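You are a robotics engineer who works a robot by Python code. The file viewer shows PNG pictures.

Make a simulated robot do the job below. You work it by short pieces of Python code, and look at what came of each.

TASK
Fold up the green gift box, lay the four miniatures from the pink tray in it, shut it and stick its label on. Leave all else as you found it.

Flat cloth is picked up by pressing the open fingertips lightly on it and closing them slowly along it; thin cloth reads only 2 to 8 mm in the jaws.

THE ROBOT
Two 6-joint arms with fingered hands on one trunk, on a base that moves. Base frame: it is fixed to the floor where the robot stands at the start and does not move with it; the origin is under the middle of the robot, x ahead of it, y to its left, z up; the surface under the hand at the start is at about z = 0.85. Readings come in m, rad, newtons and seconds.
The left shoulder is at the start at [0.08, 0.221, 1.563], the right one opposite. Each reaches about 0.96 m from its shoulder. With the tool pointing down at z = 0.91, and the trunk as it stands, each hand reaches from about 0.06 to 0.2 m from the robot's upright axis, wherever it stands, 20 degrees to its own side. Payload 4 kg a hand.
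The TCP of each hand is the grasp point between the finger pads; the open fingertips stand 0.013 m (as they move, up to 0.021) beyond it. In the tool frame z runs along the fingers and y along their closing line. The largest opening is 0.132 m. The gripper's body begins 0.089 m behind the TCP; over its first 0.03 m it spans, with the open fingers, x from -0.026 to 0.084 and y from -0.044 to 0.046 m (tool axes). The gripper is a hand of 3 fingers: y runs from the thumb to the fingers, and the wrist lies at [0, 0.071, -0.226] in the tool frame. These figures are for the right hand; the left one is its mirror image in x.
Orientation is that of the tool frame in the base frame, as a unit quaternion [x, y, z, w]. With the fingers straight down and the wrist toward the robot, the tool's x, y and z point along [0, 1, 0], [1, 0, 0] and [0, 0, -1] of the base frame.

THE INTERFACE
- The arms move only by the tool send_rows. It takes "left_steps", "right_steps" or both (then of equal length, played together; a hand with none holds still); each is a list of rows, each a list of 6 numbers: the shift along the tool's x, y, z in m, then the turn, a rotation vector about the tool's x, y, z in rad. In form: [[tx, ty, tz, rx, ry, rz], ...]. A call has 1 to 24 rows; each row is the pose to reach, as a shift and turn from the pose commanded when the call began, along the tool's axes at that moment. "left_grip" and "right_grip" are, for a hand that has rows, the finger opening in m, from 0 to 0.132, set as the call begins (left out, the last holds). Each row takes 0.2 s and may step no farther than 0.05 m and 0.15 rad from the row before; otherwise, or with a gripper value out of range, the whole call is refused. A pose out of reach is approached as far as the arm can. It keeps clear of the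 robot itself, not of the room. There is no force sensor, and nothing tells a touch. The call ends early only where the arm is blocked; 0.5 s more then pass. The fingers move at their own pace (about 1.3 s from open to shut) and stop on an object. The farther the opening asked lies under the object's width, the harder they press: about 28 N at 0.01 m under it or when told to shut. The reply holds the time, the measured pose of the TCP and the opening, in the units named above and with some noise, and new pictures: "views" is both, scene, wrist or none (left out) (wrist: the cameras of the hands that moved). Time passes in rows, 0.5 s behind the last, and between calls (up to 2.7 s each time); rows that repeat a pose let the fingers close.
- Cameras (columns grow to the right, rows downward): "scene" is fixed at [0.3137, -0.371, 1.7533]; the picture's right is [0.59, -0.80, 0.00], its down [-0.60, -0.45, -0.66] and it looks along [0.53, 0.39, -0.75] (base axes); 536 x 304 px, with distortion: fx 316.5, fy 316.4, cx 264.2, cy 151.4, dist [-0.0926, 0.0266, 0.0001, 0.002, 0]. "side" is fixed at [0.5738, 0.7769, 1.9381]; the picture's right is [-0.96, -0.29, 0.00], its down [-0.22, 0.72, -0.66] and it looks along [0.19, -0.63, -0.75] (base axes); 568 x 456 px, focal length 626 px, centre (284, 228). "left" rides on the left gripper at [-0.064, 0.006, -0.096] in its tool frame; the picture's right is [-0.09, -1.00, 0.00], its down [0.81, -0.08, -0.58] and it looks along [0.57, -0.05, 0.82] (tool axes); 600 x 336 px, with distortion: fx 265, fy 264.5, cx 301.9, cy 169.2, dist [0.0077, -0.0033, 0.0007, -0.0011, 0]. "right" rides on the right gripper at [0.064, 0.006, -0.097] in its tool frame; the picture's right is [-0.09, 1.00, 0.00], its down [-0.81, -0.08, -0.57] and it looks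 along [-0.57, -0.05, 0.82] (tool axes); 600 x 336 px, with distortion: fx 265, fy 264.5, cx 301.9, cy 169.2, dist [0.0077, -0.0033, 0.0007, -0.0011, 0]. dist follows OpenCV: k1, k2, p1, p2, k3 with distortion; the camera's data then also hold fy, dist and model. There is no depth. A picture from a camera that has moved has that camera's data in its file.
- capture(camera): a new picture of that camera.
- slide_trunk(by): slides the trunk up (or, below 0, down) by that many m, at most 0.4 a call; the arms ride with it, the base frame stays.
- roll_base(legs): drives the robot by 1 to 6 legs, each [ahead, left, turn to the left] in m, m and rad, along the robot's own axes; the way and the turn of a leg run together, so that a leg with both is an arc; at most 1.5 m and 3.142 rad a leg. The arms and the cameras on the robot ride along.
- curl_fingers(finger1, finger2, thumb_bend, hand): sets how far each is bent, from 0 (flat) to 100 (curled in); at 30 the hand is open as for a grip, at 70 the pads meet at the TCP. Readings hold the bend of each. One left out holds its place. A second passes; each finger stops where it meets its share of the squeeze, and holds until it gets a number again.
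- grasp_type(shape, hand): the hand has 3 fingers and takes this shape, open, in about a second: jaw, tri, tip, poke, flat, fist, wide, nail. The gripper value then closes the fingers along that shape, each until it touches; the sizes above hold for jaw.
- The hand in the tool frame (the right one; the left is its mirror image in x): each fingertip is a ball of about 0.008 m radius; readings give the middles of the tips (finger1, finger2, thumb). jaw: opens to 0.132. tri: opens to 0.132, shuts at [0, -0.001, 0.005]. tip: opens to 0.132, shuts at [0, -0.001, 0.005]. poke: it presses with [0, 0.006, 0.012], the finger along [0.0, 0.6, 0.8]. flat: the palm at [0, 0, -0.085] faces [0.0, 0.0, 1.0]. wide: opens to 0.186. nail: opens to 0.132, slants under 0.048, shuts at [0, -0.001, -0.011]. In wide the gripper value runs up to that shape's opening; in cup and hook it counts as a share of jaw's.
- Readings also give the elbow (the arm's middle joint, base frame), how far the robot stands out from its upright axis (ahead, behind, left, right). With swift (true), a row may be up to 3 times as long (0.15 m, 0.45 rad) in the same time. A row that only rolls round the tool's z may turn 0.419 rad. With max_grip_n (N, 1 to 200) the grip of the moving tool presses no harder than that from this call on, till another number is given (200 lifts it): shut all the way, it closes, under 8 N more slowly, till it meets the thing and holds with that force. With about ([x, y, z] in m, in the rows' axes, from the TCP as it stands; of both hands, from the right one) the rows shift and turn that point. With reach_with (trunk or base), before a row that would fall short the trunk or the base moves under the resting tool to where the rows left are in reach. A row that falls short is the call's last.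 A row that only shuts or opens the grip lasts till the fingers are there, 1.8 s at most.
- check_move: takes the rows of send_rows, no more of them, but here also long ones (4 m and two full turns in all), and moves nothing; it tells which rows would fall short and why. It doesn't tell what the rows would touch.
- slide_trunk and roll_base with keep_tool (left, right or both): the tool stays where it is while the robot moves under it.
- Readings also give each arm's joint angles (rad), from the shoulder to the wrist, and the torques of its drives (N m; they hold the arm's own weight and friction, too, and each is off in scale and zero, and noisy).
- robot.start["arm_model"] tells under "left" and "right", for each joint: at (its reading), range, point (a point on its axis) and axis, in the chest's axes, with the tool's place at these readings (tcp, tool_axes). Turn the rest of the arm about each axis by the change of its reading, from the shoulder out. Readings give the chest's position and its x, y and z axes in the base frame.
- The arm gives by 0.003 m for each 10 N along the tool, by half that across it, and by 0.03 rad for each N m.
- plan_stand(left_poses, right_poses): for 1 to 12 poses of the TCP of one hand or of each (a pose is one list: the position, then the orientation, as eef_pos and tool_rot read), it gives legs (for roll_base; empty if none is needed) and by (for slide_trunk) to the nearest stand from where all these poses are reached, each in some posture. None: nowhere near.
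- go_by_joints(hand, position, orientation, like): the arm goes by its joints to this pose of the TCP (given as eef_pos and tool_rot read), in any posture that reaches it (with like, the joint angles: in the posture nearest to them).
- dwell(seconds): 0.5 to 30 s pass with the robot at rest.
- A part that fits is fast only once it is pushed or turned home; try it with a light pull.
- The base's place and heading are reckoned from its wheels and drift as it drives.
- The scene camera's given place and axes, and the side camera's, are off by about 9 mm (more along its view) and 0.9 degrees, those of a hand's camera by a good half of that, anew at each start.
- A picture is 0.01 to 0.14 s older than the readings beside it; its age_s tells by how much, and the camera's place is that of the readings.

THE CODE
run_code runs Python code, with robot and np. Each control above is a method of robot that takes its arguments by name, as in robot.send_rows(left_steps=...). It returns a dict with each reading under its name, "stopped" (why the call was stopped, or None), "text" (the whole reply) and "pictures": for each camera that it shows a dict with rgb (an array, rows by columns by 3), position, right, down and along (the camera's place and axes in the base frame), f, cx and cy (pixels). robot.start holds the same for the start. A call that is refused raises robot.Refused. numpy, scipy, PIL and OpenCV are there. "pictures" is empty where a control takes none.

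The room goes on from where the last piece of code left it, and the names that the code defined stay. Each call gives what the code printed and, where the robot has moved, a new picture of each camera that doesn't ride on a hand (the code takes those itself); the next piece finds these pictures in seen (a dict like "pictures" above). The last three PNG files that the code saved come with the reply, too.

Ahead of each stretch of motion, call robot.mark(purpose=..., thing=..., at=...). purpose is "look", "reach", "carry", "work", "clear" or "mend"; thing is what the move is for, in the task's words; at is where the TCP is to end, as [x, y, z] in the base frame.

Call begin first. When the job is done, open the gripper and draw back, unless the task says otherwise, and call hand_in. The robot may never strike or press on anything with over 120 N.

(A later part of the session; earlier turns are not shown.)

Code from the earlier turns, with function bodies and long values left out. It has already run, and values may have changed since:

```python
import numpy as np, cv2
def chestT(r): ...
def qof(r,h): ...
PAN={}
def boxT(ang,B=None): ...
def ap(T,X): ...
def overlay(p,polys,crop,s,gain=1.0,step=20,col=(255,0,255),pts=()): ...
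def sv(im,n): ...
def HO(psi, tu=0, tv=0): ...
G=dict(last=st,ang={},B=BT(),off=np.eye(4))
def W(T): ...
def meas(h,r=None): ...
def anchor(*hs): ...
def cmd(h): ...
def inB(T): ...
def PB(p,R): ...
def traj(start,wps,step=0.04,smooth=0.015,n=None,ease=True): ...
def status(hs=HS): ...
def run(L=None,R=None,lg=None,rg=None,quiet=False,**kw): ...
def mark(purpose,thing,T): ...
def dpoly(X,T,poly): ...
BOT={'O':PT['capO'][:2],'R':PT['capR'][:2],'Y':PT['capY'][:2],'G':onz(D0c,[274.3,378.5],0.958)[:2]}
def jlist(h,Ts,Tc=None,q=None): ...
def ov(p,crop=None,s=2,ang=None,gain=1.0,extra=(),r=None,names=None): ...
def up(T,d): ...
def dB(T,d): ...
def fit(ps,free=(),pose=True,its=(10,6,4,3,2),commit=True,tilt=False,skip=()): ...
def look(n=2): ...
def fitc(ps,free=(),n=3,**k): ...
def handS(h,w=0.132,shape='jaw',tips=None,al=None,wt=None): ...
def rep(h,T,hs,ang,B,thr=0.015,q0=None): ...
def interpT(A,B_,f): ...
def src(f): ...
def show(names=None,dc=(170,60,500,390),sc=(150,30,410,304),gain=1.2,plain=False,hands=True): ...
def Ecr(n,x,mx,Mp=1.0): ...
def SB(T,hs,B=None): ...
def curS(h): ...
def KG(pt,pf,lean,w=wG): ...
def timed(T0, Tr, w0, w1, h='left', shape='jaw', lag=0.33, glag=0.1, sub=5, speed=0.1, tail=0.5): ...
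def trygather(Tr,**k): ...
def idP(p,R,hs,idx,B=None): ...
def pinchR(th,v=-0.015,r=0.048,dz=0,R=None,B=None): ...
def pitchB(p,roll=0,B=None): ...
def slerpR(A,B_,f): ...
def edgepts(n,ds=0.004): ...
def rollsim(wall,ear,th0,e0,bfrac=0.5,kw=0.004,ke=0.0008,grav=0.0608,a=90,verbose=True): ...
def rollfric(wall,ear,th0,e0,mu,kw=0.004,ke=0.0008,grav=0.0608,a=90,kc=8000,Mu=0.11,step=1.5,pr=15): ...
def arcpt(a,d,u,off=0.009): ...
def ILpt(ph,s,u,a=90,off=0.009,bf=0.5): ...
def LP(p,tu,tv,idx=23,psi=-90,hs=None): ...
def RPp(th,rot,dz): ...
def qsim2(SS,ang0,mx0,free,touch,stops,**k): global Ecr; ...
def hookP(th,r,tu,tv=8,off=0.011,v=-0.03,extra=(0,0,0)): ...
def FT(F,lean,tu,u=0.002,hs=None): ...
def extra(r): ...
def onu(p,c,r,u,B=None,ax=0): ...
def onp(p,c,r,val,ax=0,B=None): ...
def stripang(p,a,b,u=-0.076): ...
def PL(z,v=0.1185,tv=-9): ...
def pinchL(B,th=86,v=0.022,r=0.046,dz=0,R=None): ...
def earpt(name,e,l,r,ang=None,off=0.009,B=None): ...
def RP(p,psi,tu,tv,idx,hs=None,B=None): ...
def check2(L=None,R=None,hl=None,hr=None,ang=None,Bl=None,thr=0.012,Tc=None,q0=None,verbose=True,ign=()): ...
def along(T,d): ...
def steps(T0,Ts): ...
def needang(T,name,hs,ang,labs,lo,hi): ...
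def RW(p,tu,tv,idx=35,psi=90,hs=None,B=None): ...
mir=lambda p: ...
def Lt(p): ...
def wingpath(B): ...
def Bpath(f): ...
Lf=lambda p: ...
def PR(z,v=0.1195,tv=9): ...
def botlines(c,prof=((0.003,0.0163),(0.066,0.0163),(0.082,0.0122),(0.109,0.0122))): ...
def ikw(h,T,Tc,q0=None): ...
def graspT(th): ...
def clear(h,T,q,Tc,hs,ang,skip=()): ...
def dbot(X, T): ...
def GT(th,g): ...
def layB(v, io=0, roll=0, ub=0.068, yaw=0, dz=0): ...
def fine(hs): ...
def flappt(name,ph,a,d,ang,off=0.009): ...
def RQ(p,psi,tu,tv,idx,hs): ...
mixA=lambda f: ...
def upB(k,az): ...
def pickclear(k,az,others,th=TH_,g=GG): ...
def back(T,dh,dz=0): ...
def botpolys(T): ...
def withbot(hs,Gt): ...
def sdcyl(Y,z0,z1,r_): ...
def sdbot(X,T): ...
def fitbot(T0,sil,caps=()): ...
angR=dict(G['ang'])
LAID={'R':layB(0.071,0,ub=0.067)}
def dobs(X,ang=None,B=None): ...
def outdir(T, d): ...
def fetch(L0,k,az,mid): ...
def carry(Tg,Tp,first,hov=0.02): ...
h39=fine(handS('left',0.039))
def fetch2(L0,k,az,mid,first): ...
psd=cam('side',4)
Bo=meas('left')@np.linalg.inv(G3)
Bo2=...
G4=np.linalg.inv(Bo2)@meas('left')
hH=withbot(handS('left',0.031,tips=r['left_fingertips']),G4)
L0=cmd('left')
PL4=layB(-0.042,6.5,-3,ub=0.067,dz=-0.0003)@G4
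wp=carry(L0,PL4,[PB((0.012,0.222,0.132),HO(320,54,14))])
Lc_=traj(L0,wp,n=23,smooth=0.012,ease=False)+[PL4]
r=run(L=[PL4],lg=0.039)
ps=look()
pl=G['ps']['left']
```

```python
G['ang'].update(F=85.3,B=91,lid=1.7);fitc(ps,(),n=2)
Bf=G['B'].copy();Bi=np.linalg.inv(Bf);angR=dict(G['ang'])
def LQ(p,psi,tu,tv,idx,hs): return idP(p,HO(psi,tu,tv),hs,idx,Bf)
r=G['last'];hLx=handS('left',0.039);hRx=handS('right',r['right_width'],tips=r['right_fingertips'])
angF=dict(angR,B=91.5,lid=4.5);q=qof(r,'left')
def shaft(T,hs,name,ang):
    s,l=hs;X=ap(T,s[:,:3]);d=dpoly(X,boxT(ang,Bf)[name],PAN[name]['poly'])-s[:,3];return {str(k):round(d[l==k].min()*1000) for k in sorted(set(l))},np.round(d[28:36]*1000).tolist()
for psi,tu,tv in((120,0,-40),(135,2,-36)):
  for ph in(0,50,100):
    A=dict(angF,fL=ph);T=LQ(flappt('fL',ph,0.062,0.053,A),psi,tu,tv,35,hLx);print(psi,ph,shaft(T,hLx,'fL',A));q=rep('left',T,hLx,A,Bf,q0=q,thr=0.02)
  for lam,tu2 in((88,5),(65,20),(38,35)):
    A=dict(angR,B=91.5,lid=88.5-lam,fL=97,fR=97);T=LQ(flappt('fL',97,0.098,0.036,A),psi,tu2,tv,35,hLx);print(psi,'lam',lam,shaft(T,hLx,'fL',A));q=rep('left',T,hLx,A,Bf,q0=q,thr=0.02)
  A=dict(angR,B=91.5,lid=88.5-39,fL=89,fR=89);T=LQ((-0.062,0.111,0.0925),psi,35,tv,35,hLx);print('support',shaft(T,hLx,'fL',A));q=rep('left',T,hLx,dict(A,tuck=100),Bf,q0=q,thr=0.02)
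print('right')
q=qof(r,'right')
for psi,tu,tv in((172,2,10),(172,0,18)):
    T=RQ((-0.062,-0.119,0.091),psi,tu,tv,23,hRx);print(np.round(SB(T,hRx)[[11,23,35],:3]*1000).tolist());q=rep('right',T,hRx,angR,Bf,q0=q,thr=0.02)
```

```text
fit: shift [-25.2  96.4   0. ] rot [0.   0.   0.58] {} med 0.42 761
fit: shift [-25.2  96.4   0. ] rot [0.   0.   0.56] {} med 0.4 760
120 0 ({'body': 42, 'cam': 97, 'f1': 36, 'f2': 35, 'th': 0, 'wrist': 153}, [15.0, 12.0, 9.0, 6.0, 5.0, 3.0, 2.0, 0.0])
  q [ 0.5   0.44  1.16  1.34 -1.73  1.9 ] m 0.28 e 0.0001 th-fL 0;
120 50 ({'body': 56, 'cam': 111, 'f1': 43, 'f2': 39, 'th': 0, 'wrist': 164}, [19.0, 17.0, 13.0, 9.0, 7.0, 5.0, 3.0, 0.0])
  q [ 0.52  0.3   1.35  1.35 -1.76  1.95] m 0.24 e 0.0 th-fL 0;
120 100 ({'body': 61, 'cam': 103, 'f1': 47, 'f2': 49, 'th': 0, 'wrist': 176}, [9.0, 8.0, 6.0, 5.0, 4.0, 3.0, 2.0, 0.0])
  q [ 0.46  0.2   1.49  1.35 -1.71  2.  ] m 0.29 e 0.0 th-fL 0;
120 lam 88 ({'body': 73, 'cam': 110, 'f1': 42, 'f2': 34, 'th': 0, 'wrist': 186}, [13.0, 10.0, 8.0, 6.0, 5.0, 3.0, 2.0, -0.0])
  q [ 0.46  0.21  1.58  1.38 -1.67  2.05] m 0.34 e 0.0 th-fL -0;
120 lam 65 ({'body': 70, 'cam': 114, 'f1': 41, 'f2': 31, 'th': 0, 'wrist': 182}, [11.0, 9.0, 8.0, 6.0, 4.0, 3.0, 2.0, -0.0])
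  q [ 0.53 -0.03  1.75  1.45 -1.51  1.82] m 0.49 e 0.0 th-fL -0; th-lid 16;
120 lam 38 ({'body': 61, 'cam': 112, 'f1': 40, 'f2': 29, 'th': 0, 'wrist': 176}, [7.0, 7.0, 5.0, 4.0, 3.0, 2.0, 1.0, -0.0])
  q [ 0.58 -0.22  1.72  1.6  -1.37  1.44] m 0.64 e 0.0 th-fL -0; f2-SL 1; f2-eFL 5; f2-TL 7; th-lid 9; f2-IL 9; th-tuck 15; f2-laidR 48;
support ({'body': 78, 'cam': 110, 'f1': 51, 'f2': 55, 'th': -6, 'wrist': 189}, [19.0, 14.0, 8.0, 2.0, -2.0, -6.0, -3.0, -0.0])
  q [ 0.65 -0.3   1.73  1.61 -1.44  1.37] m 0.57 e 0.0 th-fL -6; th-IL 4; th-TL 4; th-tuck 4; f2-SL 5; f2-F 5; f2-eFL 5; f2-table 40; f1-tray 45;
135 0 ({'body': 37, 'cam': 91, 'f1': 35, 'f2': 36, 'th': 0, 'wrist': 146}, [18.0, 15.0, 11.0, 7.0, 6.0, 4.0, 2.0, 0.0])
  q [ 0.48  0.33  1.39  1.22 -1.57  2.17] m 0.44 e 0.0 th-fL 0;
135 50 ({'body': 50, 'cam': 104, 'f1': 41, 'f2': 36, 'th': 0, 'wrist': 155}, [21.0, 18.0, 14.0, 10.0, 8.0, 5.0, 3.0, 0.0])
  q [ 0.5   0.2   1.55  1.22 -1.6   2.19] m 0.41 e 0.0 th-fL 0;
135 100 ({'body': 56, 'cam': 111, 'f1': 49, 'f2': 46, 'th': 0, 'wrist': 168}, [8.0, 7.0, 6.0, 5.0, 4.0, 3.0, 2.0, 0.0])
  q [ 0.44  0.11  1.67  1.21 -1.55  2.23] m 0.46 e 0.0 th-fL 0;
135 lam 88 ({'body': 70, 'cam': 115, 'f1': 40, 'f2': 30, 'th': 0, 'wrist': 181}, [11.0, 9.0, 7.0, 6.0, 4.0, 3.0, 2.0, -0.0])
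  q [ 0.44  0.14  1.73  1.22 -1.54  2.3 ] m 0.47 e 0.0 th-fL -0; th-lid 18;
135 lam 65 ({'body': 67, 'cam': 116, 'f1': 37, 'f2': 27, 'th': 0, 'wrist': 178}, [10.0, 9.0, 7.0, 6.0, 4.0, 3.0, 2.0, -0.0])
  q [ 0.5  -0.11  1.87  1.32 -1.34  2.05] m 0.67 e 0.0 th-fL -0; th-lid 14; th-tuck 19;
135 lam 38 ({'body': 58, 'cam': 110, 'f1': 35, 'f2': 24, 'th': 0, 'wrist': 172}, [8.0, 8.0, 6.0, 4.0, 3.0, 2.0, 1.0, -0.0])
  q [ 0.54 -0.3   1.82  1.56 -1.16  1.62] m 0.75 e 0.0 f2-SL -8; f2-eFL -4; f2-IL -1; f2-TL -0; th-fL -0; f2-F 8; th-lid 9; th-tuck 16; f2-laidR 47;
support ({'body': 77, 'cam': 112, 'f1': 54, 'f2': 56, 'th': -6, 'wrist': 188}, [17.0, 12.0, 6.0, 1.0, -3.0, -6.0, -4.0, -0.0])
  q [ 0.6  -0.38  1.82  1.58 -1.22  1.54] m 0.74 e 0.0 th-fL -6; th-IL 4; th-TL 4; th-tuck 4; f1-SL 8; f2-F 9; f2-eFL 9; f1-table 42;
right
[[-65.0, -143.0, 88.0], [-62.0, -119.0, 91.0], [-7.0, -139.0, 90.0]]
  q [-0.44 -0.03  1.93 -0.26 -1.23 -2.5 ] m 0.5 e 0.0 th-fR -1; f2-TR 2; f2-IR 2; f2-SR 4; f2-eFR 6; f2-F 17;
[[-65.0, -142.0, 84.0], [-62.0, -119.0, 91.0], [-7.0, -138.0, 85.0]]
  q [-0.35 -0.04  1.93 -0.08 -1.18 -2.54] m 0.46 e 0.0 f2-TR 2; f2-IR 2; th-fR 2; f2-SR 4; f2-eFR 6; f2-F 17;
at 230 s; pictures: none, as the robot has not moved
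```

```python
Tc=W(chestT(G['last']));hF=fine(hLx)
def minc(T,hs,ang,excl=None):
    s,l=hs;X=ap(T,s[:,:3]);o=[]
    m=np.ones(len(s),bool) if excl is None else np.linalg.norm(s[:,:3]-s[excl,:3],axis=1)>0.012
    for k,d in dobs(X,ang,Bf).items():
        d=(d-s[:,3])[m];o.append((d.min(),k,str(l[m][d.argmin()])))
    return min(o)
Ae=dict(angR,B=91.5,lid=88.5-38,fL=97,fR=97);As=dict(angR,B=91.5,lid=88.5-39,fL=89,fR=89,tuck=100)
for idx in(35,23):
  for psi in((135,150,165) if idx==35 else (190,205)):
    for tu in(10,30):
        for tv in(-45,-60):
            T=LQ(flappt('fL',97,0.098,0.036,Ae),psi,tu,tv,idx,hLx);c1=minc(T,hF,Ae,idx);sc,q,j=ikw('left',T,Tc,np.array([0.5,-0.2,1.8,1.4,-1.3,2.0]))
            T2=LQ((-0.062,0.109,0.0925),psi,tu,tv,idx,hLx);c2=minc(T2,hF,As,idx);sc2,q2,j=ikw('left',T2,Tc,q.copy())
            print(idx,psi,tu,tv,'squeeze %.0f %s-%s'%(c1[0]*1e3,c1[2],c1[1]),'q6 %.2f m %.2f'%(q[5],sc),'| prop %.0f %s-%s'%(c2[0]*1e3,c2[2],c2[1]),'q6 %.2f m %.2f'%(q2[5],sc2))
```

```text
35 135 10 -45 squeeze -1 f2-TL q6 2.05 m 0.50 | prop -7 th-fL q6 1.99 m 0.46
35 135 10 -60 squeeze -9 f2-TL q6 2.03 m 0.45 | prop -5 th-fL q6 1.98 m 0.40
35 135 30 -45 squeeze -9 f2-SL q6 1.74 m 0.75 | prop -7 th-fL q6 1.67 m 0.69
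35 135 30 -60 squeeze -10 f2-SL q6 1.77 m 0.69 | prop -4 th-fL q6 1.72 m 0.61
35 150 10 -45 squeeze 2 f2-TL q6 2.31 m 0.65 | prop -7 th-fL q6 2.24 m 0.62
35 150 10 -60 squeeze -5 f1-SL q6 2.29 m 0.59 | prop -4 th-fL q6 2.23 m 0.55
35 150 30 -45 squeeze -7 f2-F q6 1.98 m 0.76 | prop -6 th-fL q6 1.90 m 0.75
35 150 30 -60 squeeze -9 f1-SL q6 2.02 m 0.88 | prop -3 th-fL q6 1.96 m 0.80
35 165 10 -45 squeeze -2 f1-TL q6 2.60 m 0.40 | prop -6 th-fL q6 2.52 m 0.48
35 165 10 -60 squeeze -5 f1-TL q6 2.58 m 0.42 | prop -3 th-fL q6 2.51 m 0.49
35 165 30 -45 squeeze -9 f1-IL q6 2.28 m 0.68 | prop -5 th-fL q6 2.17 m 0.68
35 165 30 -60 squeeze -9 f1-F q6 2.32 m 0.68 | prop -2 th-fL q6 2.24 m 0.76
23 190 10 -45 squeeze 6 f2-fL q6 -3.13 m -0.13 | prop -8 f1-SL q6 3.09 m -0.09
23 190 10 -60 squeeze 2 f1-TL q6 3.10 m -0.10 | prop -9 f1-SL q6 3.04 m -0.04
23 190 30 -45 squeeze 4 f2-fL q6 3.05 m -0.05 | prop -9 f1-SL q6 2.93 m 0.07
23 190 30 -60 squeeze 2 f1-TL q6 3.02 m -0.02 | prop -9 f1-SL q6 2.91 m 0.09
23 205 10 -45 squeeze 5 f2-fL q6 -2.82 m 0.19 | prop -9 f1-SL q6 -2.87 m 0.13
23 205 10 -60 squeeze 3 f1-TL q6 -2.87 m 0.13 | prop -9 f1-SL q6 -2.94 m 0.07
23 205 30 -45 squeeze 3 f2-fL q6 -2.79 m 0.21 | prop -9 f1-SL q6 -2.90 m 0.10
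23 205 30 -60 squeeze 1 f1-TL q6 -2.85 m 0.15 | prop -9 f1-eFL q6 -2.96 m 0.04
at 230 s; pictures: none, as the robot has not moved
```

```python
anchor('left','right');L0=cmd('left');R0=cmd('right')
Lpre=LQ(flappt('fL',0,0.062,0.053,angR,off=0.015),135,1,-38,35,hLx)
wp=[dB(outdir(L0,0.04),(-0.008,0.003,0)),dB(outdir(L0,0.092),(-0.024,0.025,0)),LQ((-0.002,0.09,0.135),108,22,-14,35,hLx),LQ((0.040,0.192,0.133),124,9,-30,35,hLx),LQ((0.082,0.200,0.130),131,3,-36,35,hLx),LQ((0.103,0.182,0.136),135,1,-38,35,hLx),Lpre]
La=traj(L0,wp,n=15,smooth=0.010);print(steps(L0,La))
for psi,tu,tv in((168,2,4),(168,3,8)):
    T=RQ((-0.064,-0.1195,0.091),psi,tu,tv,11,hRx);print(np.round(SB(T,hRx)[[11,23,35],:3]*1000,1).tolist())
Rh=RQ((-0.064,-0.1195,0.091),168,0.5,5,11,hRx);print(np.round(SB(Rh,hRx)[[11,23,35],:3]*1000,1).tolist())
Ra=[R0]*5+traj(R0,[RQ((-0.052,-0.175,0.128),164,3,16,11,hRx),up(Rh,0.022),up(Rh,0.003)],n=8,smooth=0.008)+[up(Rh,-0.003),up(Rh,-0.0065)]
print(steps(R0,Ra))
check2(La,Ra,hl=hLx,hr=hRx,ang=angR,thr=0.015)
```

```text
(np.float64(0.04), 0.121)
[[-64.0, -119.5, 91.0], [-59.2, -96.0, 92.0], [-6.0, -119.7, 92.7]]
[[-64.0, -119.5, 91.0], [-59.2, -96.1, 93.7], [-6.0, -120.0, 93.7]]
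[[-64.0, -119.5, 91.0], [-59.2, -96.0, 92.3], [-5.9, -119.6, 91.2]]
(np.float64(0.0203), 0.068)
n 15 jointmargin {'left': (0.35, 4, 10), 'right': (0.45, 5, 4)} maxdq {'left': 0.17, 'right': 0.09} qend {'left': [0.48, 0.37, 1.31, 1.24, -1.57, 2.16], 'right': [-0.53, 0.05, 1.85, -0.4, -1.33, -2.39]}
   r th-fR -5@10 ; r f1-TR -4@14 ; r th-TR -4@14 ; r f1-IR -3@14 ; r th-IR -3@14 ; r f1-SR -2@14 ; r th-SR -2@14 ; r f1-eFR -1@14 ; l th-fL 6@14 ; l th-IR 7@0 ; l th-TR 7@0 ; r th-eFR 9@14 ; r f2-IR 11@14 ; r f2-TR 11@14 ; r f1-F 12@14 ; l f2-laidO 14@0 ; l f2-laidG 18@0 ; l th-laidO 19@0 ; l f1-laidO 25@0 ; l f1-laidG 27@0 ; LR - 88@1,th,f2
at 230 s; pictures: none, as the robot has not moved
```

```python
Rh=RQ((-0.067,-0.1195,0.091),168,0.5,4,11,hRx)
Ra=[R0]*4+traj(R0,[RQ((-0.078,-0.190,0.128),164,5,16,11,hRx),dB(Rh,(-0.012,-0.004,0.024)),up(Rh,0.003)],n=9,smooth=0.008)+[up(Rh,-0.003),up(Rh,-0.0065)]
print(steps(R0,Ra))
check2(La,Ra,hl=hLx,hr=hRx,ang=angR,thr=0.015)
check2(La[-1:],Ra[-1:],hl=hLx,hr=hRx,ang=angR,thr=0.015)
```

```text
(np.float64(0.0219), 0.066)
n 15 jointmargin {'left': (0.35, 4, 10), 'right': (0.44, 2, 7)} maxdq {'left': 0.17, 'right': 0.09} qend {'left': [0.48, 0.37, 1.31, 1.24, -1.57, 2.16], 'right': [-0.55, 0.05, 1.85, -0.42, -1.34, -2.38]}
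   r f1-TR -4@14 ; r th-TR -4@14 ; r f1-IR -3@14 ; r th-IR -3@14 ; r f1-SR -2@14 ; r th-SR -2@14 ; r f1-eFR -1@14 ; l th-fL 6@14 ; l th-IR 7@0 ; l th-TR 7@0 ; r th-eFR 8@14 ; r f1-F 9@14 ; r th-fR 10@10 ; r f2-IR 11@14 ; r f2-TR 11@14 ; r f2-F 14@14 ; l f2-laidO 14@0 ; l f2-laidG 18@0 ; l th-laidO 19@0 ; l f1-laidO 25@0 ; l f1-laidG 27@0 ; LR - 88@1,th,f2
n 1 jointmargin {'left': (0.44, 4, 0), 'right': (0.62, 5, 0)} maxdq {'left': 0.0, 'right': 0.0} qend {'left': [0.48, 0.37, 1.31, 1.24, -1.57, 2.16], 'right': [-0.55, 0.05, 1.85, -0.42, -1.34, -2.38]}
   r f1-TR -4@0 ; r th-TR -4@0 ; r f1-IR -3@0 ; r th-IR -3@0 ; r f1-SR -2@0 ; r th-SR -2@0 ; r f1-eFR -1@0 ; l th-fL 6@0 ; r th-eFR 8@0 ; r f1-F 9@0 ; r f2-IR 11@0 ; r f2-TR 11@0 ; r f2-F 14@0 ; r th-fR 14@0 ; LR - 232@0,elbow,wrist
at 230 s; pictures: none, as the robot has not moved
```

```python
mark('reach','left flap of the lid of the green gift box',La[-1])
r=run(La,Ra)
ps=look();fitc(ps,('F','B','lid','fR'),n=3);show(gain=1.3)
```

```text
left t 234.1 pos [ 67.4 183.9 133.9] err [-1.6  1.2  1.3] rot [-0.4 -0.2  0. ] w 0.0392 tips [[57.6, 202.3, 112.6], [40.1, 189.0, 123.4], [86.7, 165.9, 143.3]] q [ 0.49  0.36  1.33  1.25 -1.58  2.16] tq [ 0.32 14.65  7.51  0.79  0.12  0.14]
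right t 234.1 pos [ -37.3 -109.6   94.5] err [-0.1  4.3  4.7] rot [-0.  -0.  -0.2] w 0.0389 tips [[-67.0, -115.1, 89.4], [-57.9, -92.3, 92.0], [-13.6, -114.7, 91.0]] q [-0.56  0.05  1.87 -0.43 -1.36 -2.38] tq [ 1.13  4.72  0.6  -0.01  0.35 -0.07]
fit: shift [-23.4  96.7   0. ] rot [0.   0.   0.46] {'F': (85.2, 84), 'B': (92.2, 60), 'lid': (0.6, 0), 'fR': (49.8, 96)} med 0.45 798
fit: shift [-23.4  96.6   0. ] rot [0.   0.   0.46] {'F': (85.2, 84), 'B': (92.2, 61), 'lid': (0.6, 0), 'fR': (49.9, 91)} med 0.41 791
fit: shift [-23.4  96.6   0. ] rot [0.   0.   0.46] {'F': (85.2, 84), 'B': (92.1, 59), 'lid': (0.7, 0), 'fR': (49.8, 90)} med 0.43 789
at 234 s; pictures: scene, side, a.png, b.png
```

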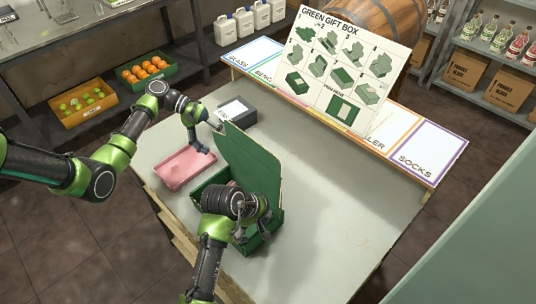

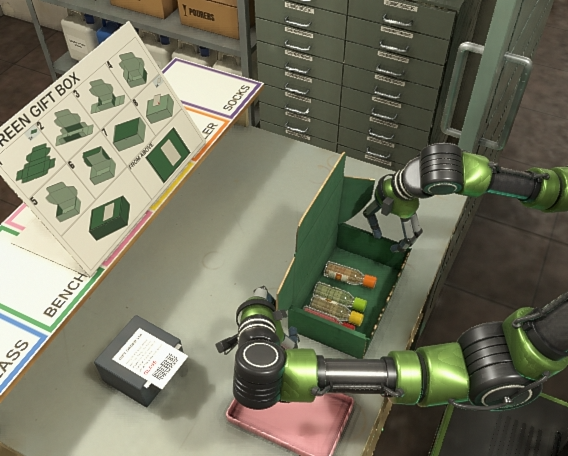

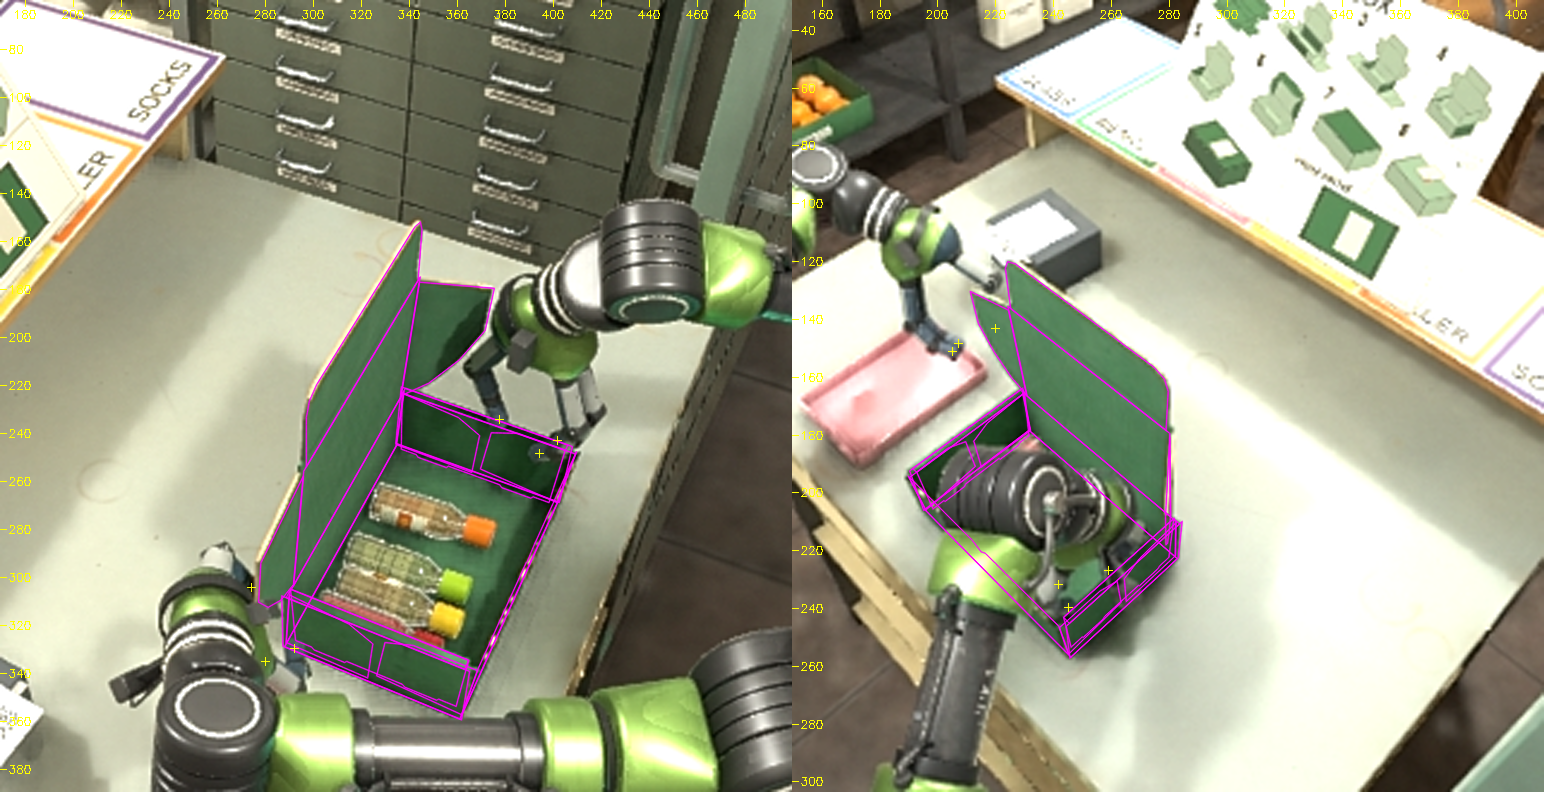

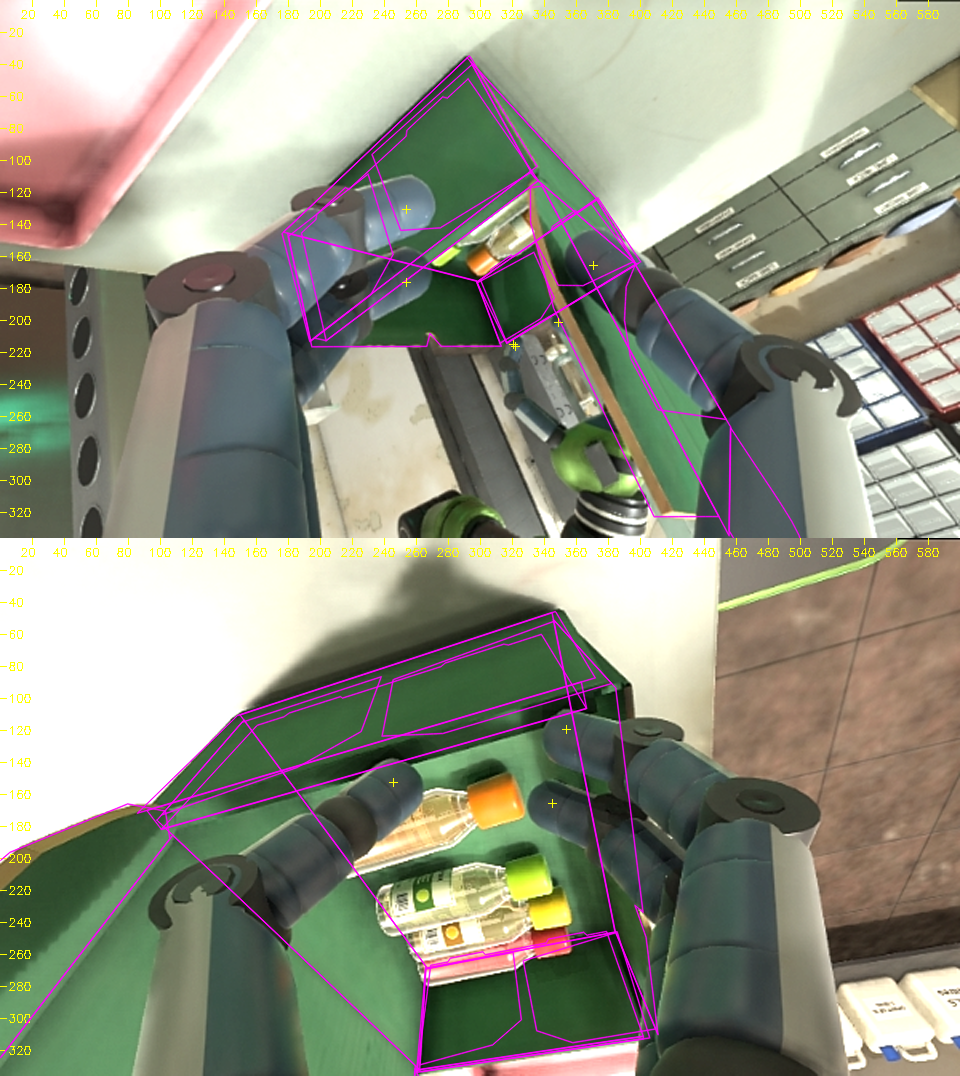

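```python
Bf=G['B'].copy();Bi=np.linalg.inv(Bf);angR=dict(G['ang']);anchor('left');L0=cmd('left')
phs=[(0,3),(12,4.5),(30,4),(48,3.5),(66,3),(83,2.5),(94,2),(100,2)]
Lb=[LQ(flappt('fL',ph,0.062,0.053,dict(angR,lid=ld)),135,1,-38-0.03*ph,35,hLx) for ph,ld in phs]
print(steps(L0,Lb))
check2(Lb,hl=hLx,ang=[dict(angR,lid=ld,fL=ph) for ph,ld in phs],thr=0.012,ign=[('r',k) for k in PAN])
mark('work','left flap of the lid of the green gift box',Lb[-1])
r=run(L=Lb);status(('right',))
G['ang'].update(fL=100,lid=2)
ps=look();fitc(ps,('F','B','lid','fR','fL'),n=3);show(gain=1.3)
```

```text
(np.float64(0.0165), 0.009)
n 8 jointmargin {'left': (0.39, 4, 3), 'right': (0.62, 5, 7)} maxdq {'left': 0.05, 'right': 0.0} qend {'left': [0.46, 0.14, 1.58, 1.29, -1.56, 2.22], 'right': [-0.54, 0.05, 1.84, -0.42, -1.33, -2.38]}
   l th-fL -0@0 ; LR - 210@7,th,f2
left t 236.3 pos [ -1.9 128.6 127. ] err [ 0.8 -0.2  0.1] rot [0.2 0.2 0.5] w 0.0382 tips [[-12.1, 146.1, 105.0], [-29.3, 133.1, 116.4], [17.7, 112.4, 136.9]] q [ 0.46  0.13  1.6   1.28 -1.56  2.24] tq [-0.61  9.37  7.66  1.02  0.01  0.22]
right t 236.3 pos [ -39.  -109.8   94.8] err [-0.2  4.4  5. ] rot [-0.  -0.  -0.2] w 0.0395 tips [[-68.7, -115.4, 89.7], [-63.7, -92.1, 90.6], [-14.4, -114.7, 91.8]] q [-0.56  0.05  1.87 -0.42 -1.36 -2.38] tq [ 0.81  4.47  1.02 -0.16  0.62  0.09]
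fit: shift [-23.2  97.1   0. ] rot [0.   0.   0.01] {'F': (84.9, 84), 'B': (91.1, 27), 'lid': (4.5, 0), 'fR': (48.6, 96), 'fL': (103.1, 89)} med 0.47 728
fit: shift [-23.2  97.1   0. ] rot [0. 0. 0.] {'F': (84.9, 84), 'B': (91.1, 27), 'lid': (4.5, 0), 'fR': (48.9, 96), 'fL': (103.2, 88)} med 0.47 723
fit: shift [-23.2  97.2   0. ] rot [0. 0. 0.] {'F': (84.9, 84), 'B': (91.1, 27), 'lid': (4.5, 0), 'fR': (48.9, 96), 'fL': (103.3, 89)} med 0.46 726
at 236 s; pictures: scene, side, a.png, b.png
```

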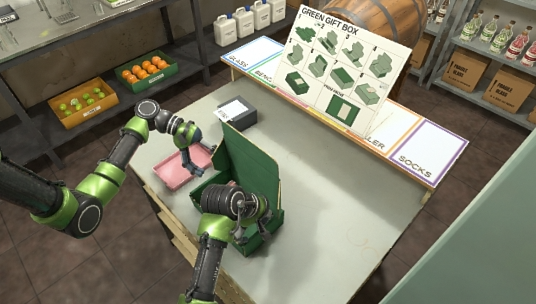

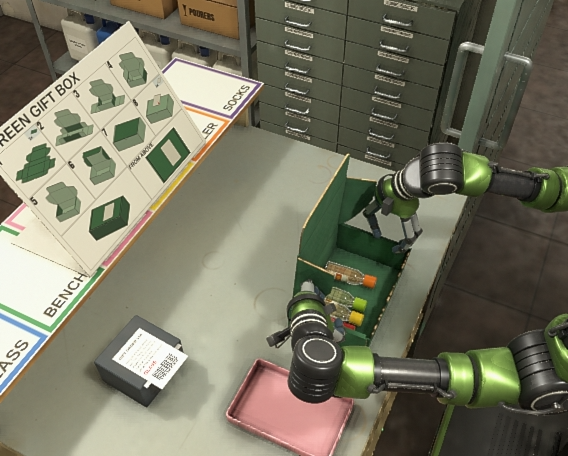

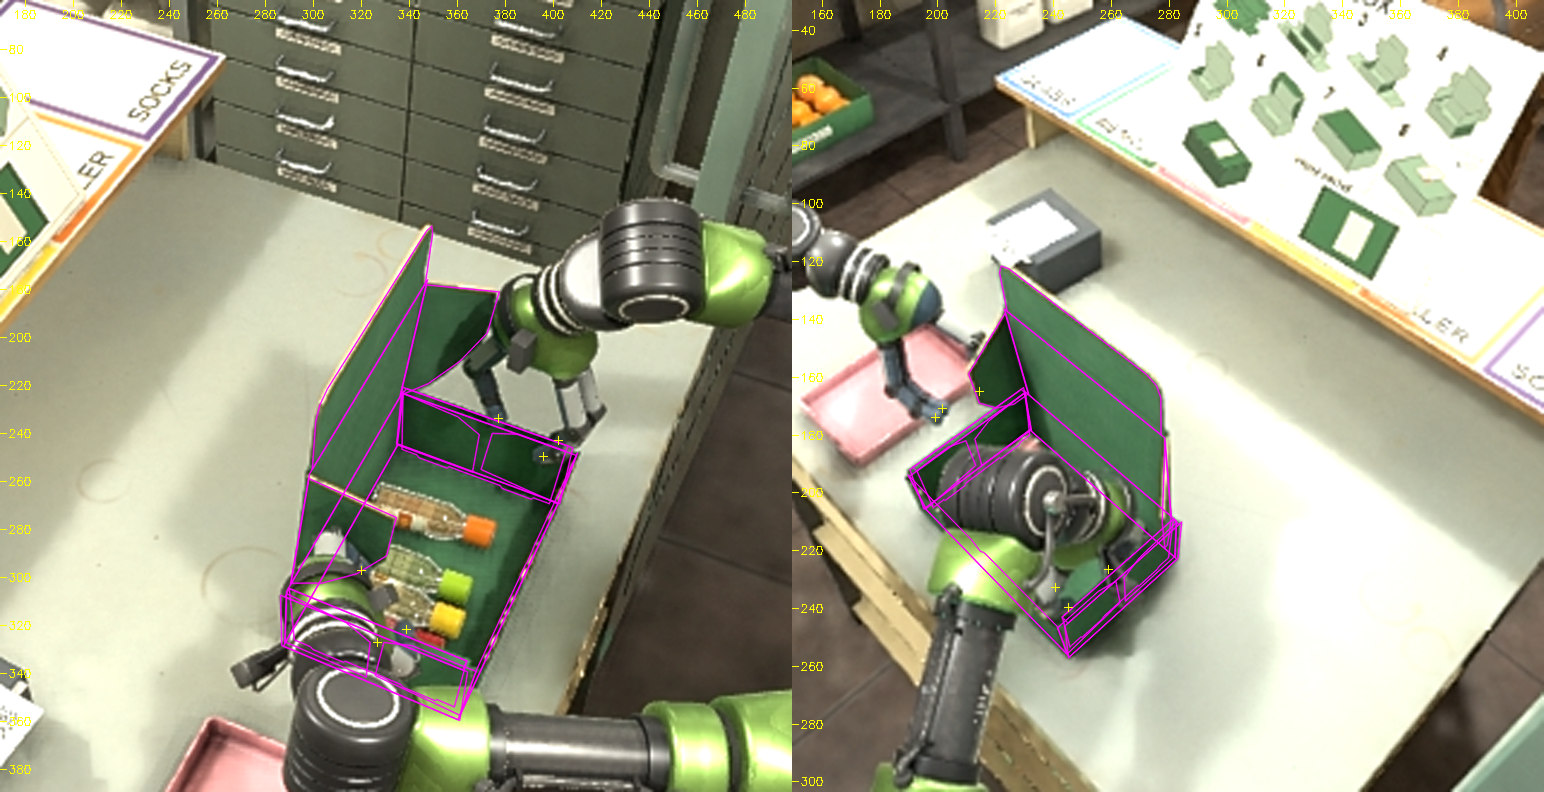

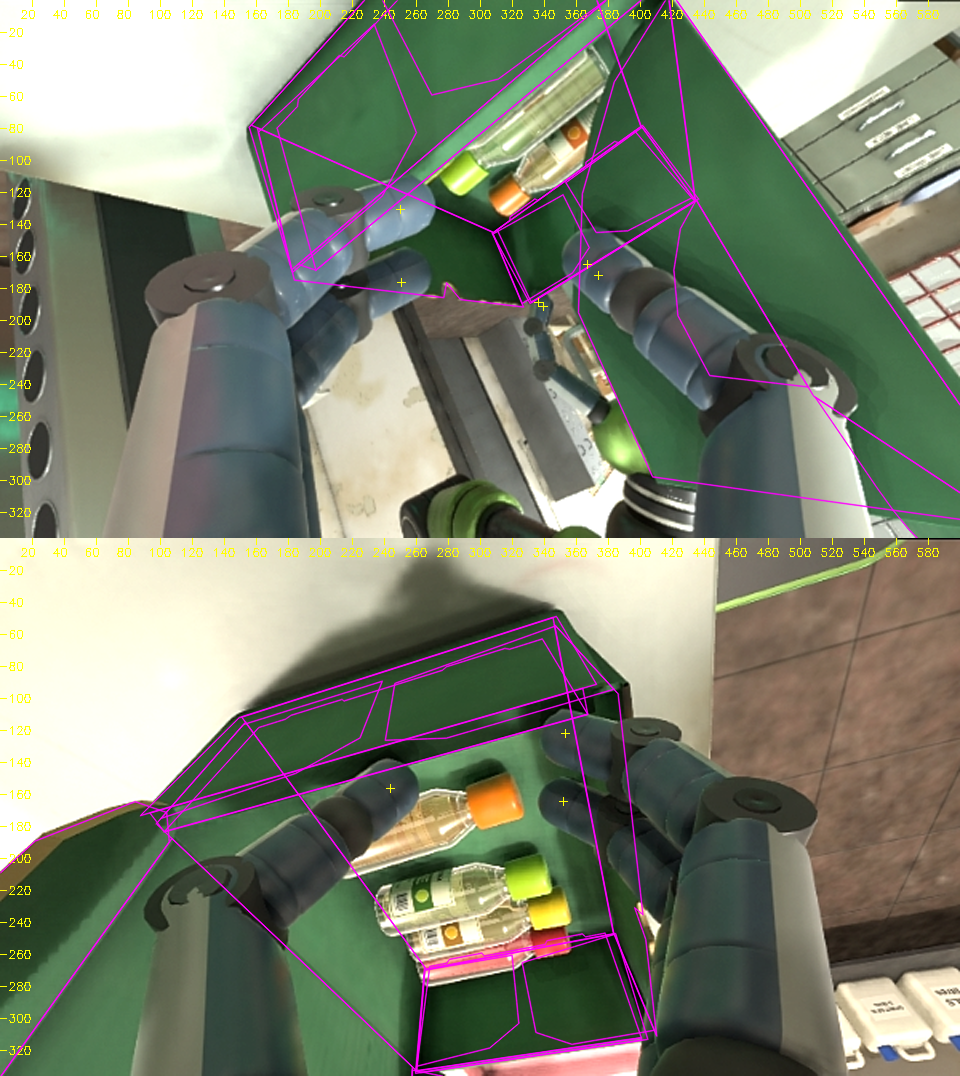

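```python
G['ang'].update(B=91.6,lid=3.5);fitc(ps,(),n=1)
Bf=G['B'].copy();Bi=np.linalg.inv(Bf);angR=dict(G['ang'])
anchor('left');L0=cmd('left');R0=cmd('right');Rm=meas('right')
A0=dict(angR,lid=2.5)
aC=0.112
def dC(ph): return 0.031+np.radians(97-ph)*0.008
def FL(ph,A,o,off=0.009): return LQ(flappt('fL',ph,aC,dC(ph),A,off=off),*o,35,hLx)
def FR(ph,A,o,off=0.009): return RQ(flappt('fR',ph,aC,dC(ph),A,off=off),*o,23,hRx)
oL=(138,2,-43);oR=(165,5,42)
wl=[LQ(flappt('fL',75,0.062,0.053,A0,off=0.010),135,1,-41,35,hLx),LQ(flappt('fL',50,0.066,0.052,A0,off=0.015),136,1,-41,35,hLx),FL(50,A0,oL,0.016),FL(52,A0,oL,0.011)]
Lb=traj(L0,wl,n=9,smooth=0.006)
wr=[dB(Rm,(-0.006,-0.004,0.020)),RQ((-0.058,-0.160,0.135),167,4,20,23,hRx),RQ((-0.012,-0.188,0.175),166,5,34,23,hRx),RQ((0.034,-0.168,0.190),165,5,41,23,hRx),FR(51,A0,oR,0.011)]
Rb=[R0]*2+traj(R0,wr,n=10,smooth=0.010)
Lb=Lb+[Lb[-1]]*(len(Rb)-len(Lb))
phs=[63,77,89,97]
Lsq=[FL(p,A0,oL) for p in phs];Rsq=[FR(p,A0,oR) for p in phs]
print(steps(L0,Lb+Lsq),steps(R0,Rb+Rsq))
check2(Lb[3:],Rb[3:],hl=hLx,hr=hRx,ang=dict(A0,fL=50,fR=50),thr=0.012)
check2(Lsq,Rsq,hl=hLx,hr=hRx,ang=[dict(A0,fL=p,fR=p) for p in phs],thr=0.012)
lams=np.linspace(85.9,38,10)[1:]
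AA=[dict(A0,lid=180-91.6-l,fL=97,fR=97) for l in lams];fs=np.linspace(0,1,10)[1:]
Ld=[FL(97,A,np.array(oL)+f*(np.array((150,20,-52))-oL)) for A,f in zip(AA,fs)];Rd=[FR(97,A,np.array(oR)+f*(np.array((166,14,36))-oR)) for A,f in zip(AA,fs)]
check2(Ld,Rd,hl=hLx,hr=hRx,ang=AA,thr=0.015)
```

```text
fit: shift [-23.3  97.3   0. ] rot [ 0.    0.   -0.04] {} med 0.47 722
(np.float64(0.0126), 0.014) (np.float64(0.0309), 0.093)
n 9 jointmargin {'left': (0.39, 4, 0), 'right': (0.4, 5, 5)} maxdq {'left': 0.04, 'right': 0.13} qend {'left': [0.5, 0.25, 1.57, 1.31, -1.6, 2.36], 'right': [-0.06, 0.16, 1.83, 0.34, -1.18, -2.51]}
   l th-fL -3@0 ; r th-fR -2@0 ; r f2-fR 1@8 ; r f1-fR 9@8 ; l f1-fL 12@5 ; LR - 270@0,th,f2
n 4 jointmargin {'left': (0.42, 4, 0), 'right': (0.52, 5, 0)} maxdq {'left': 0.02, 'right': 0.02} qend {'left': [0.46, 0.19, 1.65, 1.3, -1.56, 2.38], 'right': [-0.12, 0.14, 1.85, 0.29, -1.16, -2.44]}
   l th-fL -0@0 ; r f2-fR -0@3 ; l f2-fL 12@0 ; LR - 217@3,th,f2
n 9 jointmargin {'left': (0.47, 4, 0), 'right': (0.57, 5, 0)} maxdq {'left': 0.05, 'right': 0.04} qend {'left': [0.6, -0.19, 1.75, 1.49, -1.27, 2.2], 'right': [-0.24, -0.15, 1.99, 0.03, -0.88, -2.32]}
   l f1-TL -3@8 ; l f1-SL -3@8 ; r f2-fR -0@0 ; l th-fL -0@2 ; l f1-eFL 3@8 ; l f1-IL 3@8 ; l f1-F 9@8 ; l f2-F 9@8 ; l f2-TL 10@8 ; l f2-IL 10@8 ; l f2-fL 12@8 ; l f2-SL 13@8 ; l f2-eFL 14@8 ; LR - 217@4,th,f2
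at 236 s; pictures: none, as the robot has not moved
```

```python
import linecache
ks=[k for k in linecache.cache.keys() if k.startswith('code')]
ks.sort(key=lambda s:int(s[4:]) if s[4:].isdigit() else -1)
print(ks[-8:])
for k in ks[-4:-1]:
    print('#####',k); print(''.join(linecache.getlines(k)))
```

```text
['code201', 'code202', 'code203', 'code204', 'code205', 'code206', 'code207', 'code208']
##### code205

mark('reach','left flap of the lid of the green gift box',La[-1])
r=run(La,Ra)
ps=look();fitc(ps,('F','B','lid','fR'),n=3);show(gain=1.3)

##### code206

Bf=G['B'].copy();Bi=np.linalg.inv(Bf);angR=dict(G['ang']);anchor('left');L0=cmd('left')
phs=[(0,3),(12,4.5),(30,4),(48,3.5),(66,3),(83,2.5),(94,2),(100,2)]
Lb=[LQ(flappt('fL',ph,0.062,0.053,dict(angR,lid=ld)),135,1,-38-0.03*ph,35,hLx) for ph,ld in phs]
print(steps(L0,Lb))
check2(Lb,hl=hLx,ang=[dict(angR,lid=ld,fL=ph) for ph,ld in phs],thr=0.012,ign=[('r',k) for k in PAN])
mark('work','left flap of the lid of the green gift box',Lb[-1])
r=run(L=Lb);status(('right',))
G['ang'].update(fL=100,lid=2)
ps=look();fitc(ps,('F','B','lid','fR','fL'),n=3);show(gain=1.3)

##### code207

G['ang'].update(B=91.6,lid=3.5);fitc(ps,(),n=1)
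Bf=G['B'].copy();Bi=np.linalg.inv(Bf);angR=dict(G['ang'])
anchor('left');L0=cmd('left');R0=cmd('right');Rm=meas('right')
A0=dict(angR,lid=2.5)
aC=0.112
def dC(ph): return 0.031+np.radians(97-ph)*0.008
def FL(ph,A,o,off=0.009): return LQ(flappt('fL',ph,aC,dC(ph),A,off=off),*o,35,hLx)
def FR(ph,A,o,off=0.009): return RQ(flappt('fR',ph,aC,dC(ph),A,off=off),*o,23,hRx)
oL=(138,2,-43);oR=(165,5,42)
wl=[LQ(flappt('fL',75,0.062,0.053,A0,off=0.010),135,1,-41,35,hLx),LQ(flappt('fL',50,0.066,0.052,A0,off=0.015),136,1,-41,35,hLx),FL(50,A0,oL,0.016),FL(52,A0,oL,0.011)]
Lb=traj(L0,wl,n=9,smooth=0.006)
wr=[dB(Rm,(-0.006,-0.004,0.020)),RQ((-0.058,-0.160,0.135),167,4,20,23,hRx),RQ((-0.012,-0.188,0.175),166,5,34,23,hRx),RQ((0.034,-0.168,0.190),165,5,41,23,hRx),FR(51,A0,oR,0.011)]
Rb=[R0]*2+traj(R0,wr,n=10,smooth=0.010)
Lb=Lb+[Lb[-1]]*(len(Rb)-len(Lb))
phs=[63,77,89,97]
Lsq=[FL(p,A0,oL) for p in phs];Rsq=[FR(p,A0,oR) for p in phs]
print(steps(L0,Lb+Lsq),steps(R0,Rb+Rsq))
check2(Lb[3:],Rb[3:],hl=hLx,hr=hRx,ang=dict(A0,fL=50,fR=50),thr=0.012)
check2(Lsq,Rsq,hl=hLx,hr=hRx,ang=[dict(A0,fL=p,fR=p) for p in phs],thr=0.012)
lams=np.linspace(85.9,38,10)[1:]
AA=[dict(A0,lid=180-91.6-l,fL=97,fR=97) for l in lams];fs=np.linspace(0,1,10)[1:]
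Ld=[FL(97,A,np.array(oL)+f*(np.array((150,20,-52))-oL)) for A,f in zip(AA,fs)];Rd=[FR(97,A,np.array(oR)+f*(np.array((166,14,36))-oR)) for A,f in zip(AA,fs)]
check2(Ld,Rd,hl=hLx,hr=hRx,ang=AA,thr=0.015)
at 236 s; pictures: none, as the robot has not moved
```

```python
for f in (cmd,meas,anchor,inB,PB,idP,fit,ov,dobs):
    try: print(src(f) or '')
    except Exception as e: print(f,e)
print(PAN)
ps=look();print(G['ang']);show(gain=1.3);status()
```

```text
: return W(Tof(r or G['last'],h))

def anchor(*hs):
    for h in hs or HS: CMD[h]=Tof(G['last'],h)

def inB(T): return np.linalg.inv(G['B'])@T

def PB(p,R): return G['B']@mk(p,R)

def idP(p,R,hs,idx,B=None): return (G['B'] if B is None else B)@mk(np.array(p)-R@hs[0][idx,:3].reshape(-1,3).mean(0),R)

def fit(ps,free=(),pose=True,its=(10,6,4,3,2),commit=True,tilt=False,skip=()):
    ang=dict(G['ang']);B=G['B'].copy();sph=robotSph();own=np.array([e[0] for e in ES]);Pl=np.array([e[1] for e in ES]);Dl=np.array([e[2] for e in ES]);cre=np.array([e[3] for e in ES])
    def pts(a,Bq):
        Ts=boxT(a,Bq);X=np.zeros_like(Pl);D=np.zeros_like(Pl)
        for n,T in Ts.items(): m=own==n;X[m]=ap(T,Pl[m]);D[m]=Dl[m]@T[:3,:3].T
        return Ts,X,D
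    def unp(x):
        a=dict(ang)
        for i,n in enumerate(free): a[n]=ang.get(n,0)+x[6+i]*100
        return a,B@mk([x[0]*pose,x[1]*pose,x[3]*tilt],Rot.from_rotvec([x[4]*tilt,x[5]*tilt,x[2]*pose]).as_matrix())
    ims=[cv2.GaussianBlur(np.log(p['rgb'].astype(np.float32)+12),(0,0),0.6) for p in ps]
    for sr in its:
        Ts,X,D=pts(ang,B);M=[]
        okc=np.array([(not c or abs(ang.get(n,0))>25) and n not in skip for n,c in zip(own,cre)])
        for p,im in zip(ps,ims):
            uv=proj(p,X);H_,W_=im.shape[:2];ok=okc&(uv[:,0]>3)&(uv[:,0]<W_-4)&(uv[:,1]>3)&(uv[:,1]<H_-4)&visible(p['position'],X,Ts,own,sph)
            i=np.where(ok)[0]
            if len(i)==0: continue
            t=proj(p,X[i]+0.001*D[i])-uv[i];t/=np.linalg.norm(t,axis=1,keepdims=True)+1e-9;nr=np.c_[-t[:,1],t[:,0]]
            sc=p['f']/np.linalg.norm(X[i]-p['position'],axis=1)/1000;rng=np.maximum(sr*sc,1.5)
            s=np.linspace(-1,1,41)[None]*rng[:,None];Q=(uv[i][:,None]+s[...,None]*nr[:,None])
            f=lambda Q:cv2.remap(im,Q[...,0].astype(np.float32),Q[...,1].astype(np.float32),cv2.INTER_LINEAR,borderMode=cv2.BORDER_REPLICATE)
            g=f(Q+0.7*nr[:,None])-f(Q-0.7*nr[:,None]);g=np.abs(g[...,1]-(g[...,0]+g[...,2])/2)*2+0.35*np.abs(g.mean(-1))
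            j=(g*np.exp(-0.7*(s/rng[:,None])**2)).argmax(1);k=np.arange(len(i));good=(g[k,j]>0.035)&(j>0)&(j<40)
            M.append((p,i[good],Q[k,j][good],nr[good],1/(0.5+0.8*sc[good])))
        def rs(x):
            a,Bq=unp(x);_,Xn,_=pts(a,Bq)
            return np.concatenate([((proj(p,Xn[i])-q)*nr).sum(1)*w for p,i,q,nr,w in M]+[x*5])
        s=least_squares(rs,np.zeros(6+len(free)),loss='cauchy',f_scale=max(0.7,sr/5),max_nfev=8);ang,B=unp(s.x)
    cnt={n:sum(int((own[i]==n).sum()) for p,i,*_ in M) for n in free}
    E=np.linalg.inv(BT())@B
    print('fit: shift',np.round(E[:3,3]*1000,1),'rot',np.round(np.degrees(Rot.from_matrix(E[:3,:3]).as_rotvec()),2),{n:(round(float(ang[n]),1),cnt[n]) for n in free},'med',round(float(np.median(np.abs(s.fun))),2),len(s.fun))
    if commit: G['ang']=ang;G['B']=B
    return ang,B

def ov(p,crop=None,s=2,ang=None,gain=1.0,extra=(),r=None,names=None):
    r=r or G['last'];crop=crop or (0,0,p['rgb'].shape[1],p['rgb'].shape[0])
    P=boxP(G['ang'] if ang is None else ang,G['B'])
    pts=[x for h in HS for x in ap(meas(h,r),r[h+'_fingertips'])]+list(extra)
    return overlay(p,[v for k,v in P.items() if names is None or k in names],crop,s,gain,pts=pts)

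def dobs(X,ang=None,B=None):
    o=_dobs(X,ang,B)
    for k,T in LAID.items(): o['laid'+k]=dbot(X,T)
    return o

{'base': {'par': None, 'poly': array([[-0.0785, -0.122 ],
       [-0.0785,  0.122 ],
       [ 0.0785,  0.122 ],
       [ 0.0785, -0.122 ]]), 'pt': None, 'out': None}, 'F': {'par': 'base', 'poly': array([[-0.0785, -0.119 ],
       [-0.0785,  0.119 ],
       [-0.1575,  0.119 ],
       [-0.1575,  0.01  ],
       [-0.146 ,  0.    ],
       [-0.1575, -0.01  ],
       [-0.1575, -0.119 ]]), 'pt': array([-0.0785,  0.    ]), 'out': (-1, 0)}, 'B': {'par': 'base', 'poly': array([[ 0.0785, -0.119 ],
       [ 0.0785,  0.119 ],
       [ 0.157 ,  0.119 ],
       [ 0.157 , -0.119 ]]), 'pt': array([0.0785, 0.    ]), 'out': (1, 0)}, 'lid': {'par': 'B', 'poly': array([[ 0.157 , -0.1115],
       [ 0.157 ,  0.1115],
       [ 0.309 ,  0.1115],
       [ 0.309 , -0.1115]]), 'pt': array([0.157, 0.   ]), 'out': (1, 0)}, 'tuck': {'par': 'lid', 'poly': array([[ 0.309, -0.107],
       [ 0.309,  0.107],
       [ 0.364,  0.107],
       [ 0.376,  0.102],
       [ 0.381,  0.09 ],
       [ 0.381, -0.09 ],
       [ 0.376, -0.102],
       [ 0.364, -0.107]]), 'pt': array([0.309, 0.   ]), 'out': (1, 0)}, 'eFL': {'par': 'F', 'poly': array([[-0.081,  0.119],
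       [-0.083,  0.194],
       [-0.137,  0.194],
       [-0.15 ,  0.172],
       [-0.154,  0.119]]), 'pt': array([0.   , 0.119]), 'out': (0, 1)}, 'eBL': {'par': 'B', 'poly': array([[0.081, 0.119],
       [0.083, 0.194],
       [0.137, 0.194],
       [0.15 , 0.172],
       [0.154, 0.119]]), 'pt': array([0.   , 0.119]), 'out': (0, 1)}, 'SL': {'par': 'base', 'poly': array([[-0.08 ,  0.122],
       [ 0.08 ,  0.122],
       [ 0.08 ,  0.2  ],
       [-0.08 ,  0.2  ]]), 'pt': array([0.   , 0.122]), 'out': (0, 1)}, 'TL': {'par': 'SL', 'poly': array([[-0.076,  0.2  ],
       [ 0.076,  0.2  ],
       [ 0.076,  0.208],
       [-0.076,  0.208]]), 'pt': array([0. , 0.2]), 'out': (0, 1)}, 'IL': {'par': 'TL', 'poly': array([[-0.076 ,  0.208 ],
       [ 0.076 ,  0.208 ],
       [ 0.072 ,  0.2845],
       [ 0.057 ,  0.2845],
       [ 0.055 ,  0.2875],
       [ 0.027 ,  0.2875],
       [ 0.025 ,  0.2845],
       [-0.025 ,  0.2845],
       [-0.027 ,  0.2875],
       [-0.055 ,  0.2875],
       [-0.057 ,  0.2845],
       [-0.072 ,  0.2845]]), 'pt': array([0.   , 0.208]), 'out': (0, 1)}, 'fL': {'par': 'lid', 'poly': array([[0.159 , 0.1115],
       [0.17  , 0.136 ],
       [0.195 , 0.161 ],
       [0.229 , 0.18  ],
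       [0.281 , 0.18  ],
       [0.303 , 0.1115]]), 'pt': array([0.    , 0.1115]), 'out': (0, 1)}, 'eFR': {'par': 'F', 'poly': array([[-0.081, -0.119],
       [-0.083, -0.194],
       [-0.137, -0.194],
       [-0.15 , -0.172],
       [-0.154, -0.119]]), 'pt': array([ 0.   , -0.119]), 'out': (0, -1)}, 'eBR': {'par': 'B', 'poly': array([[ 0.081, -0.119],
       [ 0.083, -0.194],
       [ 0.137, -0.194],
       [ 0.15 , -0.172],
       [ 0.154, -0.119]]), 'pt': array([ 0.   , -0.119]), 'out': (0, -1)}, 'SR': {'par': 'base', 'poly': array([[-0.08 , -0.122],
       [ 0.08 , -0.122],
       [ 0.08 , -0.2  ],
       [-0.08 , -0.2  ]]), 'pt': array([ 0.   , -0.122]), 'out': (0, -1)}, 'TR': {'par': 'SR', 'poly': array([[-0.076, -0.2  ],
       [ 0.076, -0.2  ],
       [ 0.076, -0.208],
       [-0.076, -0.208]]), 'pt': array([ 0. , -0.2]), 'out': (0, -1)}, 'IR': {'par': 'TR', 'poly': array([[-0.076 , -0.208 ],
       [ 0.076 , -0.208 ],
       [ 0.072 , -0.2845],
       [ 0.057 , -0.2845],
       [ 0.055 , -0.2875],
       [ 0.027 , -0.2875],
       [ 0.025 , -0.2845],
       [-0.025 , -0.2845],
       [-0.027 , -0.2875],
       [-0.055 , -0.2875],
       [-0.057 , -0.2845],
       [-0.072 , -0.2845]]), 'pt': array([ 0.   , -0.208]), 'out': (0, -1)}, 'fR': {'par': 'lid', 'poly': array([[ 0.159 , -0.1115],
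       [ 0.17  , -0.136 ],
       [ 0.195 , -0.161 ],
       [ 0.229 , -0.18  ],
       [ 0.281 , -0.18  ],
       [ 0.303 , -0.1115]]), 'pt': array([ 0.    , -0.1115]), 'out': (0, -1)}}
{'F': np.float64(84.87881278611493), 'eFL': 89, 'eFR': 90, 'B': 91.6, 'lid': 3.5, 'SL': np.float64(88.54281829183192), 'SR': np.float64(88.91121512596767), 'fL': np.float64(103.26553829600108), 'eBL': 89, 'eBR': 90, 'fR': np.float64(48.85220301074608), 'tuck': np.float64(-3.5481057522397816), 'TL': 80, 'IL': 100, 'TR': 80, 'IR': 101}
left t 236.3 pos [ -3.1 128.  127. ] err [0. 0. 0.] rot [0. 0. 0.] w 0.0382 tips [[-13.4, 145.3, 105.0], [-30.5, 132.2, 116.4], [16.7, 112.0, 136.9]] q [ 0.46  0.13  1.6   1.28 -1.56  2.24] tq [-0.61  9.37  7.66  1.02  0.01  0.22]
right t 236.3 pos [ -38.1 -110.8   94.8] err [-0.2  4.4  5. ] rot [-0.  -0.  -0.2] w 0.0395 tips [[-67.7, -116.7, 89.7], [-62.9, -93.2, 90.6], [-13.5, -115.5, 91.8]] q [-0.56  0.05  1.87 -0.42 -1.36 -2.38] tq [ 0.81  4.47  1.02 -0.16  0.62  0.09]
at 236 s; pictures: a.png, b.png
```

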